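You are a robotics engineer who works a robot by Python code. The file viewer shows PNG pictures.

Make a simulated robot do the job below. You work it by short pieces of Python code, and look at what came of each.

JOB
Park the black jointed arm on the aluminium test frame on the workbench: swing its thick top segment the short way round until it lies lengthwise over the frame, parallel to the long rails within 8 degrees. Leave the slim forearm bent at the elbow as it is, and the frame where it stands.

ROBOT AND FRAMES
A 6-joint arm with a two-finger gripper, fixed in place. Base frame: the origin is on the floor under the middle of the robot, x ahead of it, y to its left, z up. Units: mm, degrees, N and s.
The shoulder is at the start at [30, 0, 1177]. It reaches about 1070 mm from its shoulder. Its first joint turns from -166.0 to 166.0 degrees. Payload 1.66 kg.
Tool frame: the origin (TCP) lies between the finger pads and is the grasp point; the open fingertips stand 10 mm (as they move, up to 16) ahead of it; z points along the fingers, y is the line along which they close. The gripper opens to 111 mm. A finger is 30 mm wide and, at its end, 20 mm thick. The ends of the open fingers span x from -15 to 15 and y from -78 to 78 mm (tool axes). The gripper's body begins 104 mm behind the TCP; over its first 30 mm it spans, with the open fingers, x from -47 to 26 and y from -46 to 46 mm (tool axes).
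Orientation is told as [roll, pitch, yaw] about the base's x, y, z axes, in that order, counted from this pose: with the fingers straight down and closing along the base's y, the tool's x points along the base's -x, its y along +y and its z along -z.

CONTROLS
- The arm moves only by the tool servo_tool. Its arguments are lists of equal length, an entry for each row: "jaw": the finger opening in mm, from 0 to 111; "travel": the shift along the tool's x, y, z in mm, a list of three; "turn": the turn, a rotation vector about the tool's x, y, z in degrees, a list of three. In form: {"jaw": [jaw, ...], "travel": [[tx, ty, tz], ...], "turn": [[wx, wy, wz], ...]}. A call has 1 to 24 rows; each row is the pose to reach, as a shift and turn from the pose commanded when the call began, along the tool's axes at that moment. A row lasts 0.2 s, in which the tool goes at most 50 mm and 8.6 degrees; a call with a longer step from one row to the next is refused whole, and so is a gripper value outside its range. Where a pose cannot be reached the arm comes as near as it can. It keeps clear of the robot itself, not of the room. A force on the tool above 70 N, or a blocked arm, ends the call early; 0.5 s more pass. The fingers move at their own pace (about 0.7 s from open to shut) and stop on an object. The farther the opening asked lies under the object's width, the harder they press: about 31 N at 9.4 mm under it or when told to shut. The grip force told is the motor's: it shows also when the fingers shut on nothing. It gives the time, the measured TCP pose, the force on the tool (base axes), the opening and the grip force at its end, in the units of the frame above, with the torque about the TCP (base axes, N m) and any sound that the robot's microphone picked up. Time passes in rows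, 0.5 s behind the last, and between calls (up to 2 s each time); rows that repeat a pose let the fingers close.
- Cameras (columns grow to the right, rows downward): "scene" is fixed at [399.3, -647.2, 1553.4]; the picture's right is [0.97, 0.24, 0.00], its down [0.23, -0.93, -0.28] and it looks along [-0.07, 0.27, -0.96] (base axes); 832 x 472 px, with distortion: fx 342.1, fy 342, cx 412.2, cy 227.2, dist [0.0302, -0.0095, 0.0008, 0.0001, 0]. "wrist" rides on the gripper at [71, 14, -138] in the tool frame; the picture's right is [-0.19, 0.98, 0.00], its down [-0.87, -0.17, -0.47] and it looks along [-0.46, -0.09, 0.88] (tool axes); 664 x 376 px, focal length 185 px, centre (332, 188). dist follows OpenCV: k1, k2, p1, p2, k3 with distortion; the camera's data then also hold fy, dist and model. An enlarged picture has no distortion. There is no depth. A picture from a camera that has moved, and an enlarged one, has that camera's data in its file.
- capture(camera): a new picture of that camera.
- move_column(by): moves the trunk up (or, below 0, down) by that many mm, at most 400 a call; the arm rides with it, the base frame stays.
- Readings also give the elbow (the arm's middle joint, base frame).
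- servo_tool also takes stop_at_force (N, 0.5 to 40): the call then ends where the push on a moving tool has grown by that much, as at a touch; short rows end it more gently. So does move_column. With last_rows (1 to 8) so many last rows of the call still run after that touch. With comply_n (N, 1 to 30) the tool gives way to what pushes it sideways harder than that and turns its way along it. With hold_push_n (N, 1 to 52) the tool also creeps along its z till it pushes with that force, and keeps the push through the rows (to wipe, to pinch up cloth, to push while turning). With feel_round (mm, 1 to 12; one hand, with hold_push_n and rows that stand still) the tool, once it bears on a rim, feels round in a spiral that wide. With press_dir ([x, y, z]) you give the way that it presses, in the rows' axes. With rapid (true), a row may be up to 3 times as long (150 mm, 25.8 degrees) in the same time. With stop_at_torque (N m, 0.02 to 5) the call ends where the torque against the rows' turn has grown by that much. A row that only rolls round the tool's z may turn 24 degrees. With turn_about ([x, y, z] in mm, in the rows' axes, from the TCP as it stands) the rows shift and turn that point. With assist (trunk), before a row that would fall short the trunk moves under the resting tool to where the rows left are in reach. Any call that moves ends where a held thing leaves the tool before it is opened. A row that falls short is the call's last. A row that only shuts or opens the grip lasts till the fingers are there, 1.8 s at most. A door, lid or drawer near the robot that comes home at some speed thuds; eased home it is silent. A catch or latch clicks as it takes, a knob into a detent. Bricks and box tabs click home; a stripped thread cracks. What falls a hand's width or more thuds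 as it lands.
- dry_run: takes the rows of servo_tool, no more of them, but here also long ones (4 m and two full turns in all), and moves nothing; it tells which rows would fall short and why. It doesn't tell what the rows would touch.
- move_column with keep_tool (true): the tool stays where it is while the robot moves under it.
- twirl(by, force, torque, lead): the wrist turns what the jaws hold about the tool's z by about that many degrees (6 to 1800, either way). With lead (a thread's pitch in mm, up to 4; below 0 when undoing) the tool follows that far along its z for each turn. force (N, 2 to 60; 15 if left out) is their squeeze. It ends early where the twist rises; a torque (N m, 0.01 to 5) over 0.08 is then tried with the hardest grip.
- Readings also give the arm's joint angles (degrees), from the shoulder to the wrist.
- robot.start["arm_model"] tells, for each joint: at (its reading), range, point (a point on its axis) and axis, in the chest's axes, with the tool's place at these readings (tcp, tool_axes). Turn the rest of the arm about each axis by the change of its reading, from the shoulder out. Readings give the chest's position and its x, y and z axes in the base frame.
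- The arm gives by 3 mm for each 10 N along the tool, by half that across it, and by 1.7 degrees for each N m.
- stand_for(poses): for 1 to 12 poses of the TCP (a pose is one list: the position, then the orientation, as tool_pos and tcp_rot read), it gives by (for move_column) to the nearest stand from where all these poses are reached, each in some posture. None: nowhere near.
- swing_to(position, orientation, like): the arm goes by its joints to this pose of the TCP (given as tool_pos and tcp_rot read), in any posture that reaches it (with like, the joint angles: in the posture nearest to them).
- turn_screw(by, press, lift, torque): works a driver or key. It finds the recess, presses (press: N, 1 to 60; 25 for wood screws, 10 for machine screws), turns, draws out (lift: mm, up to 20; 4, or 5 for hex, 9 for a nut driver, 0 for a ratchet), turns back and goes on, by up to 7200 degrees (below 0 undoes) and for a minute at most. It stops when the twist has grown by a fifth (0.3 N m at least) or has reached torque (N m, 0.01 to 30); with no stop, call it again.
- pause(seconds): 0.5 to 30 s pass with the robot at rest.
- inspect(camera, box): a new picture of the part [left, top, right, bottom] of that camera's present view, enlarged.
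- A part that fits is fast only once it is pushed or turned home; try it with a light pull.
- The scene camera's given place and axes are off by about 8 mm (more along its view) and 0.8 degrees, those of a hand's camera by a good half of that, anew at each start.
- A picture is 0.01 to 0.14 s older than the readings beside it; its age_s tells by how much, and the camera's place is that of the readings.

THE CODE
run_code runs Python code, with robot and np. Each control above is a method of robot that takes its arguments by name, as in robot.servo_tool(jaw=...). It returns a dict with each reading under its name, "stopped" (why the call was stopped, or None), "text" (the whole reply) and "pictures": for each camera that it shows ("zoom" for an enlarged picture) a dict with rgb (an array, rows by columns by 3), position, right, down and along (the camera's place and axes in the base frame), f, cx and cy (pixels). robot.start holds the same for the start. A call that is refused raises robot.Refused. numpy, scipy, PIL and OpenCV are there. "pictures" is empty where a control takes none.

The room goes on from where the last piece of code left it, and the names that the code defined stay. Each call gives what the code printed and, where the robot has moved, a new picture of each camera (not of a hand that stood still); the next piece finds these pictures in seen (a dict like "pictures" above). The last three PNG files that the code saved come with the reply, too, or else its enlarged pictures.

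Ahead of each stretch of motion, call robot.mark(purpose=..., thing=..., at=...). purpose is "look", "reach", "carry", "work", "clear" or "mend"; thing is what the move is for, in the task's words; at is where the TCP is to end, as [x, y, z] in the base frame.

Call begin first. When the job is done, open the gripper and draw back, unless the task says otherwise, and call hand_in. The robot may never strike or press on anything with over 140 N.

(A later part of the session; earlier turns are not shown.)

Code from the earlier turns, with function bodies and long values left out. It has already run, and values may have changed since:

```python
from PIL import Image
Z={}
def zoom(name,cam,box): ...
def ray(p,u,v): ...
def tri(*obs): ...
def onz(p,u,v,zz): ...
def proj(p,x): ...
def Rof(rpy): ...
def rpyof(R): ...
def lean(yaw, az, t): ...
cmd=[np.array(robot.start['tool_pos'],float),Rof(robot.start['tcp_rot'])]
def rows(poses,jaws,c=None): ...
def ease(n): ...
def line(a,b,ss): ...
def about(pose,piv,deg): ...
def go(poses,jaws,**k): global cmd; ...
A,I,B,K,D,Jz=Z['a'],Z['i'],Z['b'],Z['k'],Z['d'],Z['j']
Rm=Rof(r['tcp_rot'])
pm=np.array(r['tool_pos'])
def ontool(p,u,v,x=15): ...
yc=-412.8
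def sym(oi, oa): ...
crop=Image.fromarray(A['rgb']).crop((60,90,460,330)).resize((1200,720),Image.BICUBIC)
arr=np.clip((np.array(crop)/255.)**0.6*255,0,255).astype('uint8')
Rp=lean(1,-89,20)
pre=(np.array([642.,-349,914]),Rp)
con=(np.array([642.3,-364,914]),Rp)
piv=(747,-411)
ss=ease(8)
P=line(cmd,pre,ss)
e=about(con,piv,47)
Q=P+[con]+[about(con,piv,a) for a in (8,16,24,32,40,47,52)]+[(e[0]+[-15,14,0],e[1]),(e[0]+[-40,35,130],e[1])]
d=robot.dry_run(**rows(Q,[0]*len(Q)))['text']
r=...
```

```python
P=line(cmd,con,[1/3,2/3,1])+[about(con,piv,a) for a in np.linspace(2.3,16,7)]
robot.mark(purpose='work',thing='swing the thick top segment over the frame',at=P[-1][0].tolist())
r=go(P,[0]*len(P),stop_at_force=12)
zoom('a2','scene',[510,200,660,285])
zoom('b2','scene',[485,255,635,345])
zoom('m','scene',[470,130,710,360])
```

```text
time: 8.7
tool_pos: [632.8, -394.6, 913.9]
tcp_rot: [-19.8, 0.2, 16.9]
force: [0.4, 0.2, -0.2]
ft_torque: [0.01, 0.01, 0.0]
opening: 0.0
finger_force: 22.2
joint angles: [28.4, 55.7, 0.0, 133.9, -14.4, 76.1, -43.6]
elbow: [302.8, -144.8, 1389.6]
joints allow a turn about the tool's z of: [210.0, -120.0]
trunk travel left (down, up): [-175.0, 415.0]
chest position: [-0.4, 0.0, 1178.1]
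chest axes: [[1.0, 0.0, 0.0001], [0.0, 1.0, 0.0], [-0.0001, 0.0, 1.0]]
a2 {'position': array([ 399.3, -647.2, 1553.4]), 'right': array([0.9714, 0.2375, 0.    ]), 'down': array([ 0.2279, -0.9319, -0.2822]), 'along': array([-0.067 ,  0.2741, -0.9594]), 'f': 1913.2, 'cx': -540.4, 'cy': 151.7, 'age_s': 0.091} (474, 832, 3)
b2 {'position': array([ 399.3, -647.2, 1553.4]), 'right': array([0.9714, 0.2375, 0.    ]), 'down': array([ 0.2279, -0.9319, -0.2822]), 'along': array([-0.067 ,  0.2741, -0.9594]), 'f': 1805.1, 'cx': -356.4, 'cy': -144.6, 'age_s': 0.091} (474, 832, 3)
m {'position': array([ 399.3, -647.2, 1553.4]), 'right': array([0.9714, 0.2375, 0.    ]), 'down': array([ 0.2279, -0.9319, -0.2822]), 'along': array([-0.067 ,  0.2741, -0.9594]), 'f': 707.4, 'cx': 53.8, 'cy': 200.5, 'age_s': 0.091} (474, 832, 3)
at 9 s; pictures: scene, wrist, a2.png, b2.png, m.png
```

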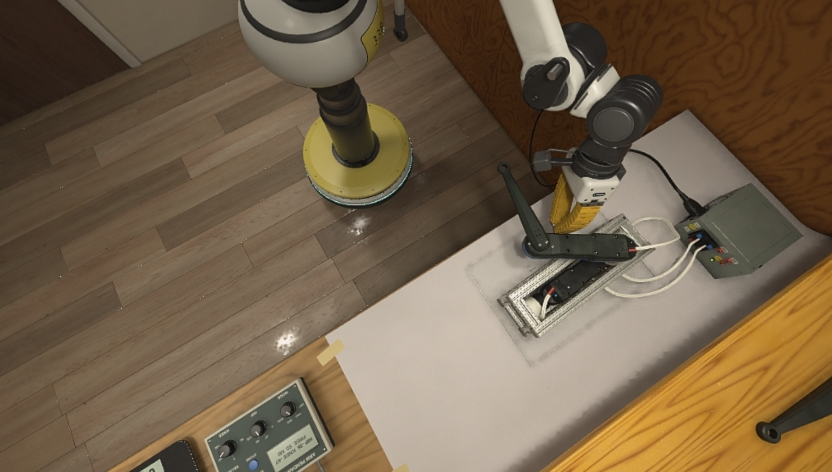

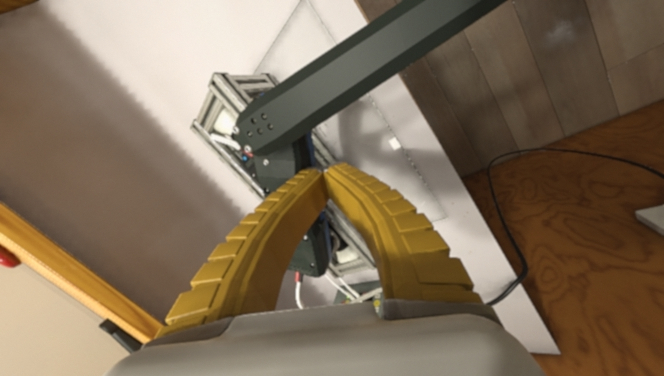

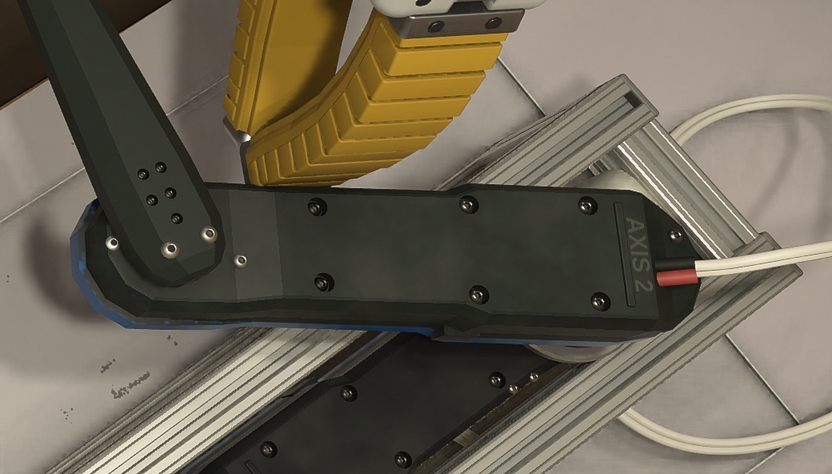

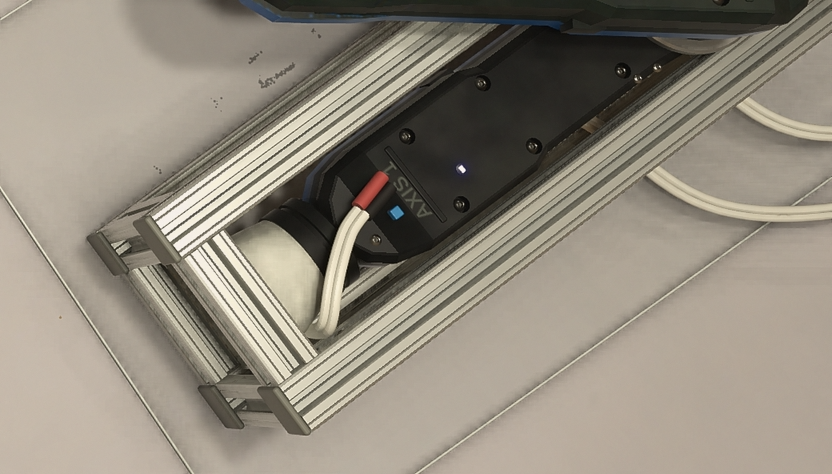

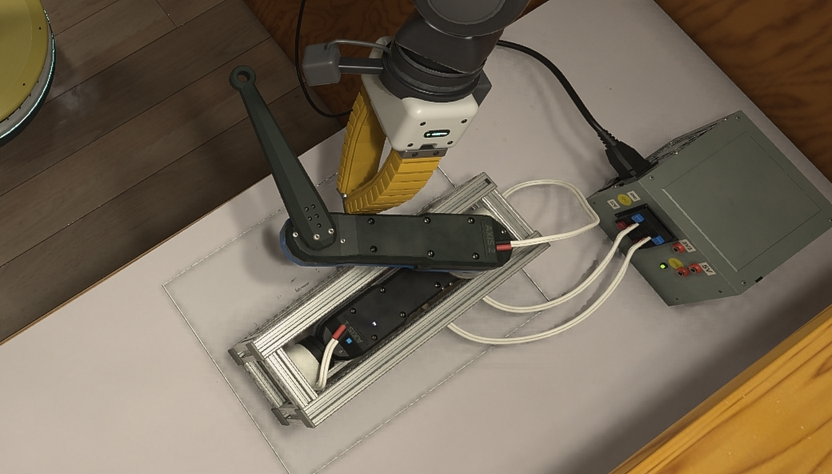

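```python
def pts(p,L,z): return np.array([onz(p,u,v,z)[:2] for u,v in L])
def fit(a,b):
    ca,cb=a.mean(0),b.mean(0);H=(a-ca).T@(b-cb)
    th=np.arctan2(H[0,1]-H[1,0],H[0,0]+H[1,1]);Q=np.array([[np.cos(th),-np.sin(th)],[np.sin(th),np.cos(th)]])
    return np.degrees(th),np.linalg.solve(np.eye(2)-Q,cb-Q@ca),np.abs((a-ca)@Q.T+cb-b).max()
s0=pts(A,[(324,149),(317,221),(477,173),(470,260),(597,195),(590,289)],934)
s1=pts(Z['a2'],[(317,207),(324,282),(468,204),(479,295),(588,205),(600,301)],934)
print(fit(s0,s1))
ang=lambda v:float(np.degrees(np.arctan2(v[1],v[0])))
segang=lambda s:ang(s[4]+s[5]-s[0]-s[1])
print('seg',segang(s0),segang(s1))
f0=ang(onz(Z['s'],273,41,949)-onz(A,168,157,949));f1=ang(onz(Z['m'],242,76,949)-onz(Z['a2'],170,249,949))
print('forearm',f0,f1,'bend',f0-segang(s0),f1-segang(s1))
print('rails',ang(onz(A,626,74,872)-onz(B,150,215,872)),ang(onz(Z['e'],515,249,872)-onz(B,310,432,872)))
```

```text
(np.float64(10.713195479828562), array([ 750.79912462, -411.08430064]), np.float64(0.3054092661791401))
seg 1.2027181327218415 11.917987010767657
forearm 112.2475373082578 122.91388091169267 bend 111.04481917553596 110.99589390092501
rails 47.90993024933076 48.819419589826445
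at 9 s; pictures: none, as the robot has not moved
```

```python
piv=(750,-411)
c0=(cmd[0].copy(),cmd[1].copy())
st=np.array([1.5]+[2.2]*15+[1.3,0.7]);aa=np.cumsum(st);print(aa[-1])
P=[about(c0,piv,a) for a in aa]
d=robot.dry_run(**rows(P,[0]*len(P)))['text'];print(d)
if d.startswith('every row'):
    robot.mark(purpose='work',thing='swing the thick top segment parallel to the long rails',at=P[-1][0].round(1).tolist())
    r=go(P,[0]*len(P),stop_at_force=12)
    zoom('n','scene',[490,205,665,345])
    zoom('o','scene',[440,150,700,360])
```

```text
36.5
every row is in reach
time: 12.8
tool_pos: [645.5, -469.0, 915.5]
tcp_rot: [-20.0, -0.1, 53.5]
force: [-0.1, -0.1, 0.1]
ft_torque: [0.01, 0.01, 0.0]
opening: 0.0
finger_force: 22.1
joint angles: [37.4, 59.1, 0.0, 129.5, 0.4, 70.0, -90.9]
elbow: [285.4, -193.8, 1371.8]
joints allow a turn about the tool's z of: [260.0, -80.0]
trunk travel left (down, up): [-175.0, 415.0]
chest position: [-0.3, 0.0, 1178.1]
chest axes: [[1.0, 0.0, 0.0], [0.0, 1.0, 0.0], [0.0, 0.0, 1.0]]
n {'position': array([ 399.3, -647.2, 1553.4]), 'right': array([0.9714, 0.2375, 0.    ]), 'down': array([ 0.2279, -0.9319, -0.2822]), 'along': array([-0.067 ,  0.2741, -0.9594]), 'f': 1163.2, 'cx': -139.7, 'cy': 75.3, 'age_s': 0.081} (474, 832, 3)
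o {'position': array([ 399.3, -647.2, 1553.4]), 'right': array([0.9714, 0.2375, 0.    ]), 'down': array([ 0.2279, -0.9319, -0.2822]), 'along': array([-0.067 ,  0.2741, -0.9594]), 'f': 774.2, 'cx': 64.3, 'cy': 174.5, 'age_s': 0.081} (474, 832, 3)
at 13 s; pictures: scene, wrist, n.png, o.png
```

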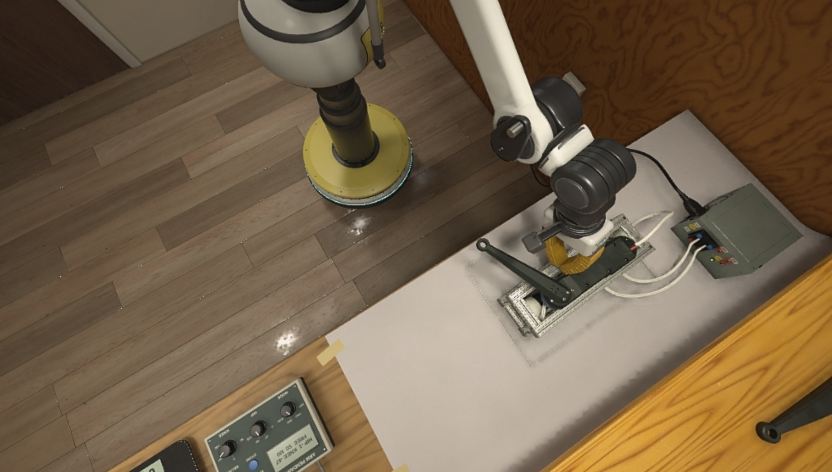

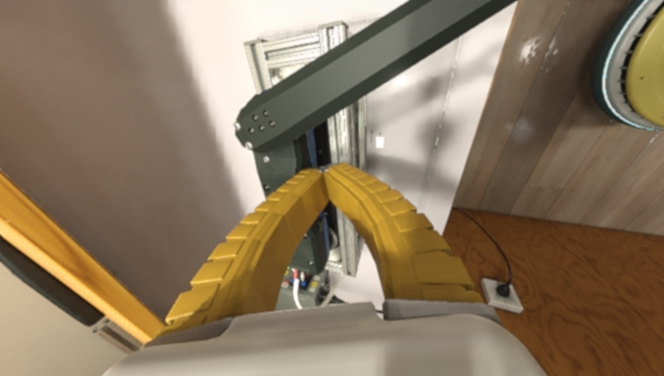

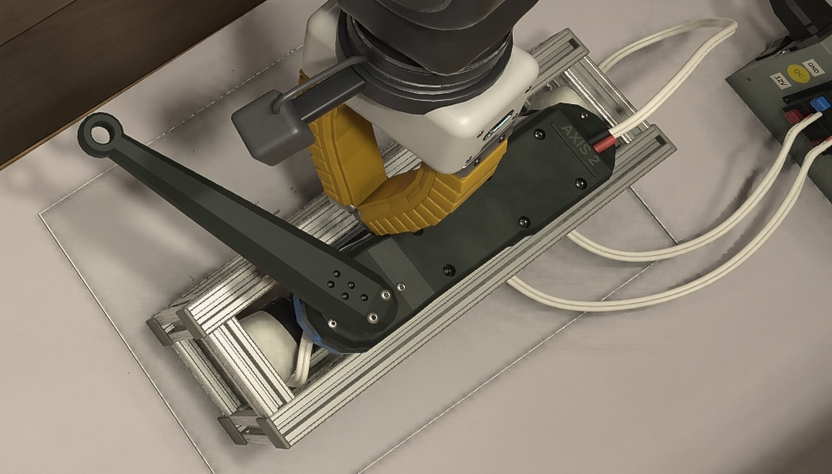

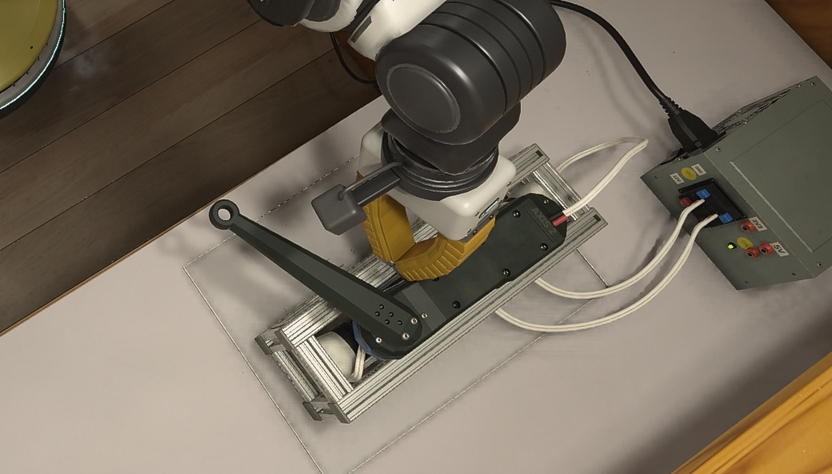

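```python
N=Z['n']
s2=pts(N,[(449,270),(524,222),(540,134),(581,183)],934)
th,pv,res=fit(s0[[1,3,4,5]],s2);print(th,pv,res,'seg',segang(s0)+th)
print('forearm',ang(onz(N,100,134,949)-onz(N,373,318,949))-segang(s0)-th)
print('frame corners',onz(N,186,305,872),onz(N,290,446,872),onz(N,569,29,872),onz(N,677,149,872))
```

```text
45.61409898279217 [ 751.03939914 -410.43494836] 0.5645075631890677 seg 46.81681711551401
forearm 111.13008145990514
frame corners [ 567.1 -542.1  872. ] [ 636.  -605.1  872. ] [ 770.  -319.6  872. ] [ 838.2 -381.   872. ]
at 13 s; pictures: none, as the robot has not moved
```

```python
bk=np.array([np.cos(np.radians(137)),np.sin(np.radians(137)),0])
ss=ease(10)
P=[(cmd[0]+bk*(95*s+10*(1-np.exp(-12*s)))+np.array([0,0,165*s]),cmd[1]) for s in ss]
J=[0,0,0,0,0,30,70,111,111,111]
d=robot.dry_run(**rows(P,J))['text'];print(d)
if d.startswith('every row'):
    robot.mark(purpose='clear',thing='thick top segment of the black arm',at=P[-1][0].round(1).tolist())
    r=go(P,J)
    zoom('p','scene',[490,205,665,345])
    zoom('q','scene',[470,130,710,360])
```

```text
every row is in reach
time: 15.2
tool_pos: [569.9, -396.3, 1078.3]
tcp_rot: [-20.4, 0.0, 53.4]
force: [-0.1, 0.0, -0.5]
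ft_torque: [0.02, 0.02, 0.04]
opening: 110.7
finger_force: 0.0
joint angles: [36.3, 30.9, 0.0, 122.5, -0.2, 69.7, -89.6]
elbow: [184.7, -113.5, 1500.1]
joints allow a turn about the tool's z of: [260.0, -80.0]
trunk travel left (down, up): [-175.0, 415.0]
chest position: [-0.3, 0.0, 1178.1]
chest axes: [[1.0, 0.0, 0.0], [0.0, 1.0, 0.0], [0.0, 0.0, 1.0]]
p {'position': array([ 399.3, -647.2, 1553.4]), 'right': array([0.9714, 0.2375, 0.    ]), 'down': array([ 0.2279, -0.9319, -0.2822]), 'along': array([-0.067 ,  0.2741, -0.9594]), 'f': 1163.2, 'cx': -139.7, 'cy': 75.3, 'age_s': 0.085} (474, 832, 3)
q {'position': array([ 399.3, -647.2, 1553.4]), 'right': array([0.9714, 0.2375, 0.    ]), 'down': array([ 0.2279, -0.9319, -0.2822]), 'along': array([-0.067 ,  0.2741, -0.9594]), 'f': 707.4, 'cx': 53.8, 'cy': 200.5, 'age_s': 0.085} (474, 832, 3)
at 15 s; pictures: scene, wrist, p.png, q.png
```

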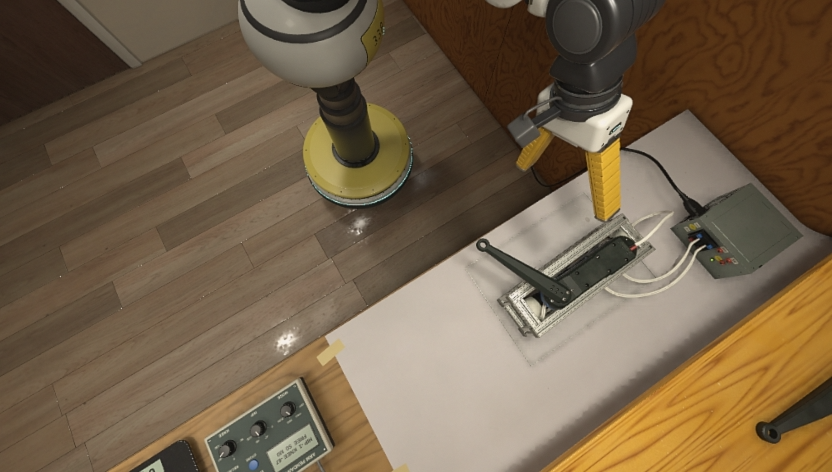

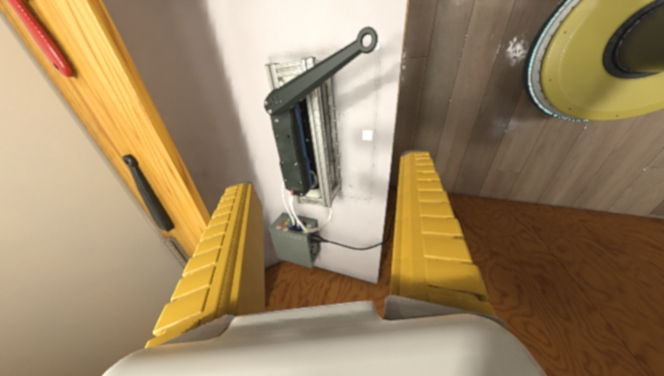

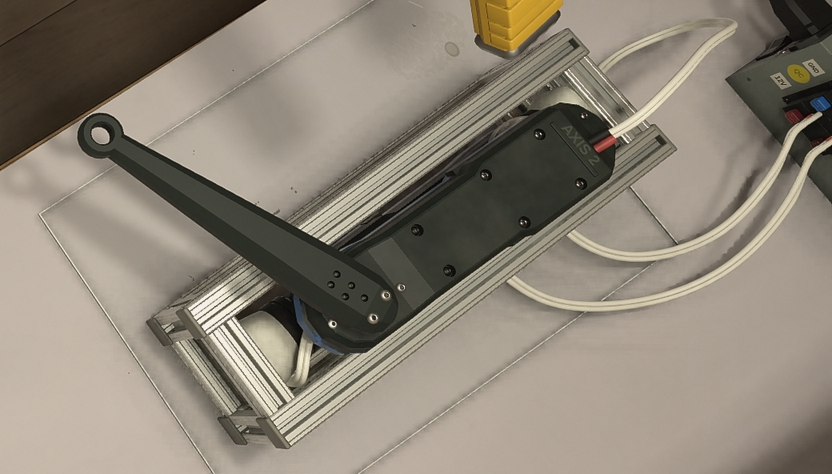

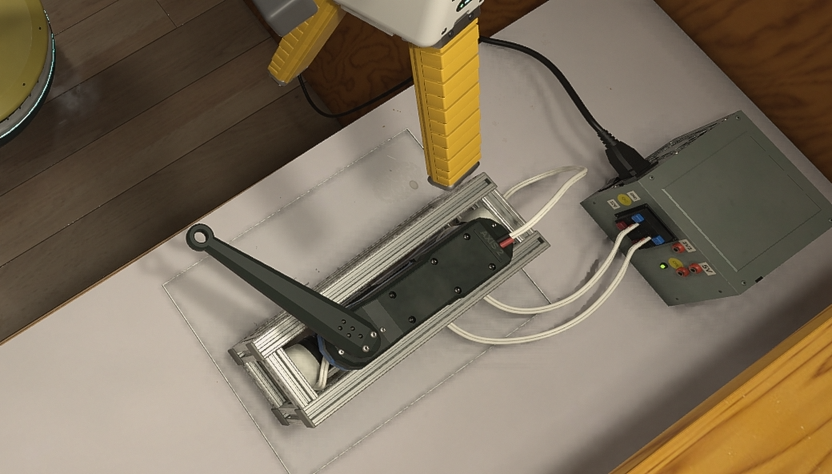

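```python
s3=pts(Z['p'],[(417,230),(449,270),(486,175),(524,222),(540,134),(581,183)],934)
print('seg',segang(s3),'rails',ang(onz(Z['p'],569,29,872)-onz(Z['p'],186,305,872)),ang(onz(Z['p'],677,149,872)-onz(Z['p'],290,446,872)))
zoom('t','scene',[200,370,350,472])
Image.fromarray(Z['t']['rgb']).rotate(150,expand=True).save('t.png')
```

```text
seg 46.872036080191094 rails 47.63799633612696 47.94082919008701
t {'position': array([ 399.3, -647.2, 1553.4]), 'right': array([0.9714, 0.2375, 0.    ]), 'down': array([ 0.2279, -0.9319, -0.2822]), 'along': array([-0.067 ,  0.2741, -0.9594]), 'f': 1611.4, 'cx': 1053.2, 'cy': -662.7, 'age_s': 0.085} (474, 832, 3)
at 15 s; pictures: t.png
```

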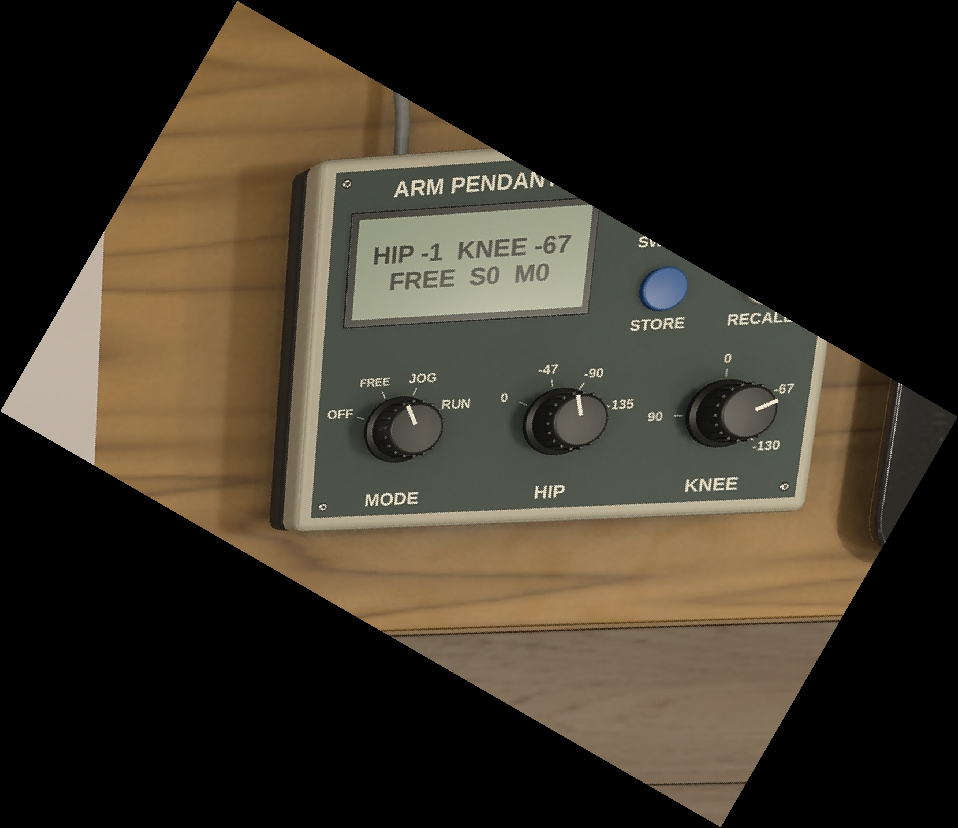

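Request:
hand_in()

```text
Handed in.
```

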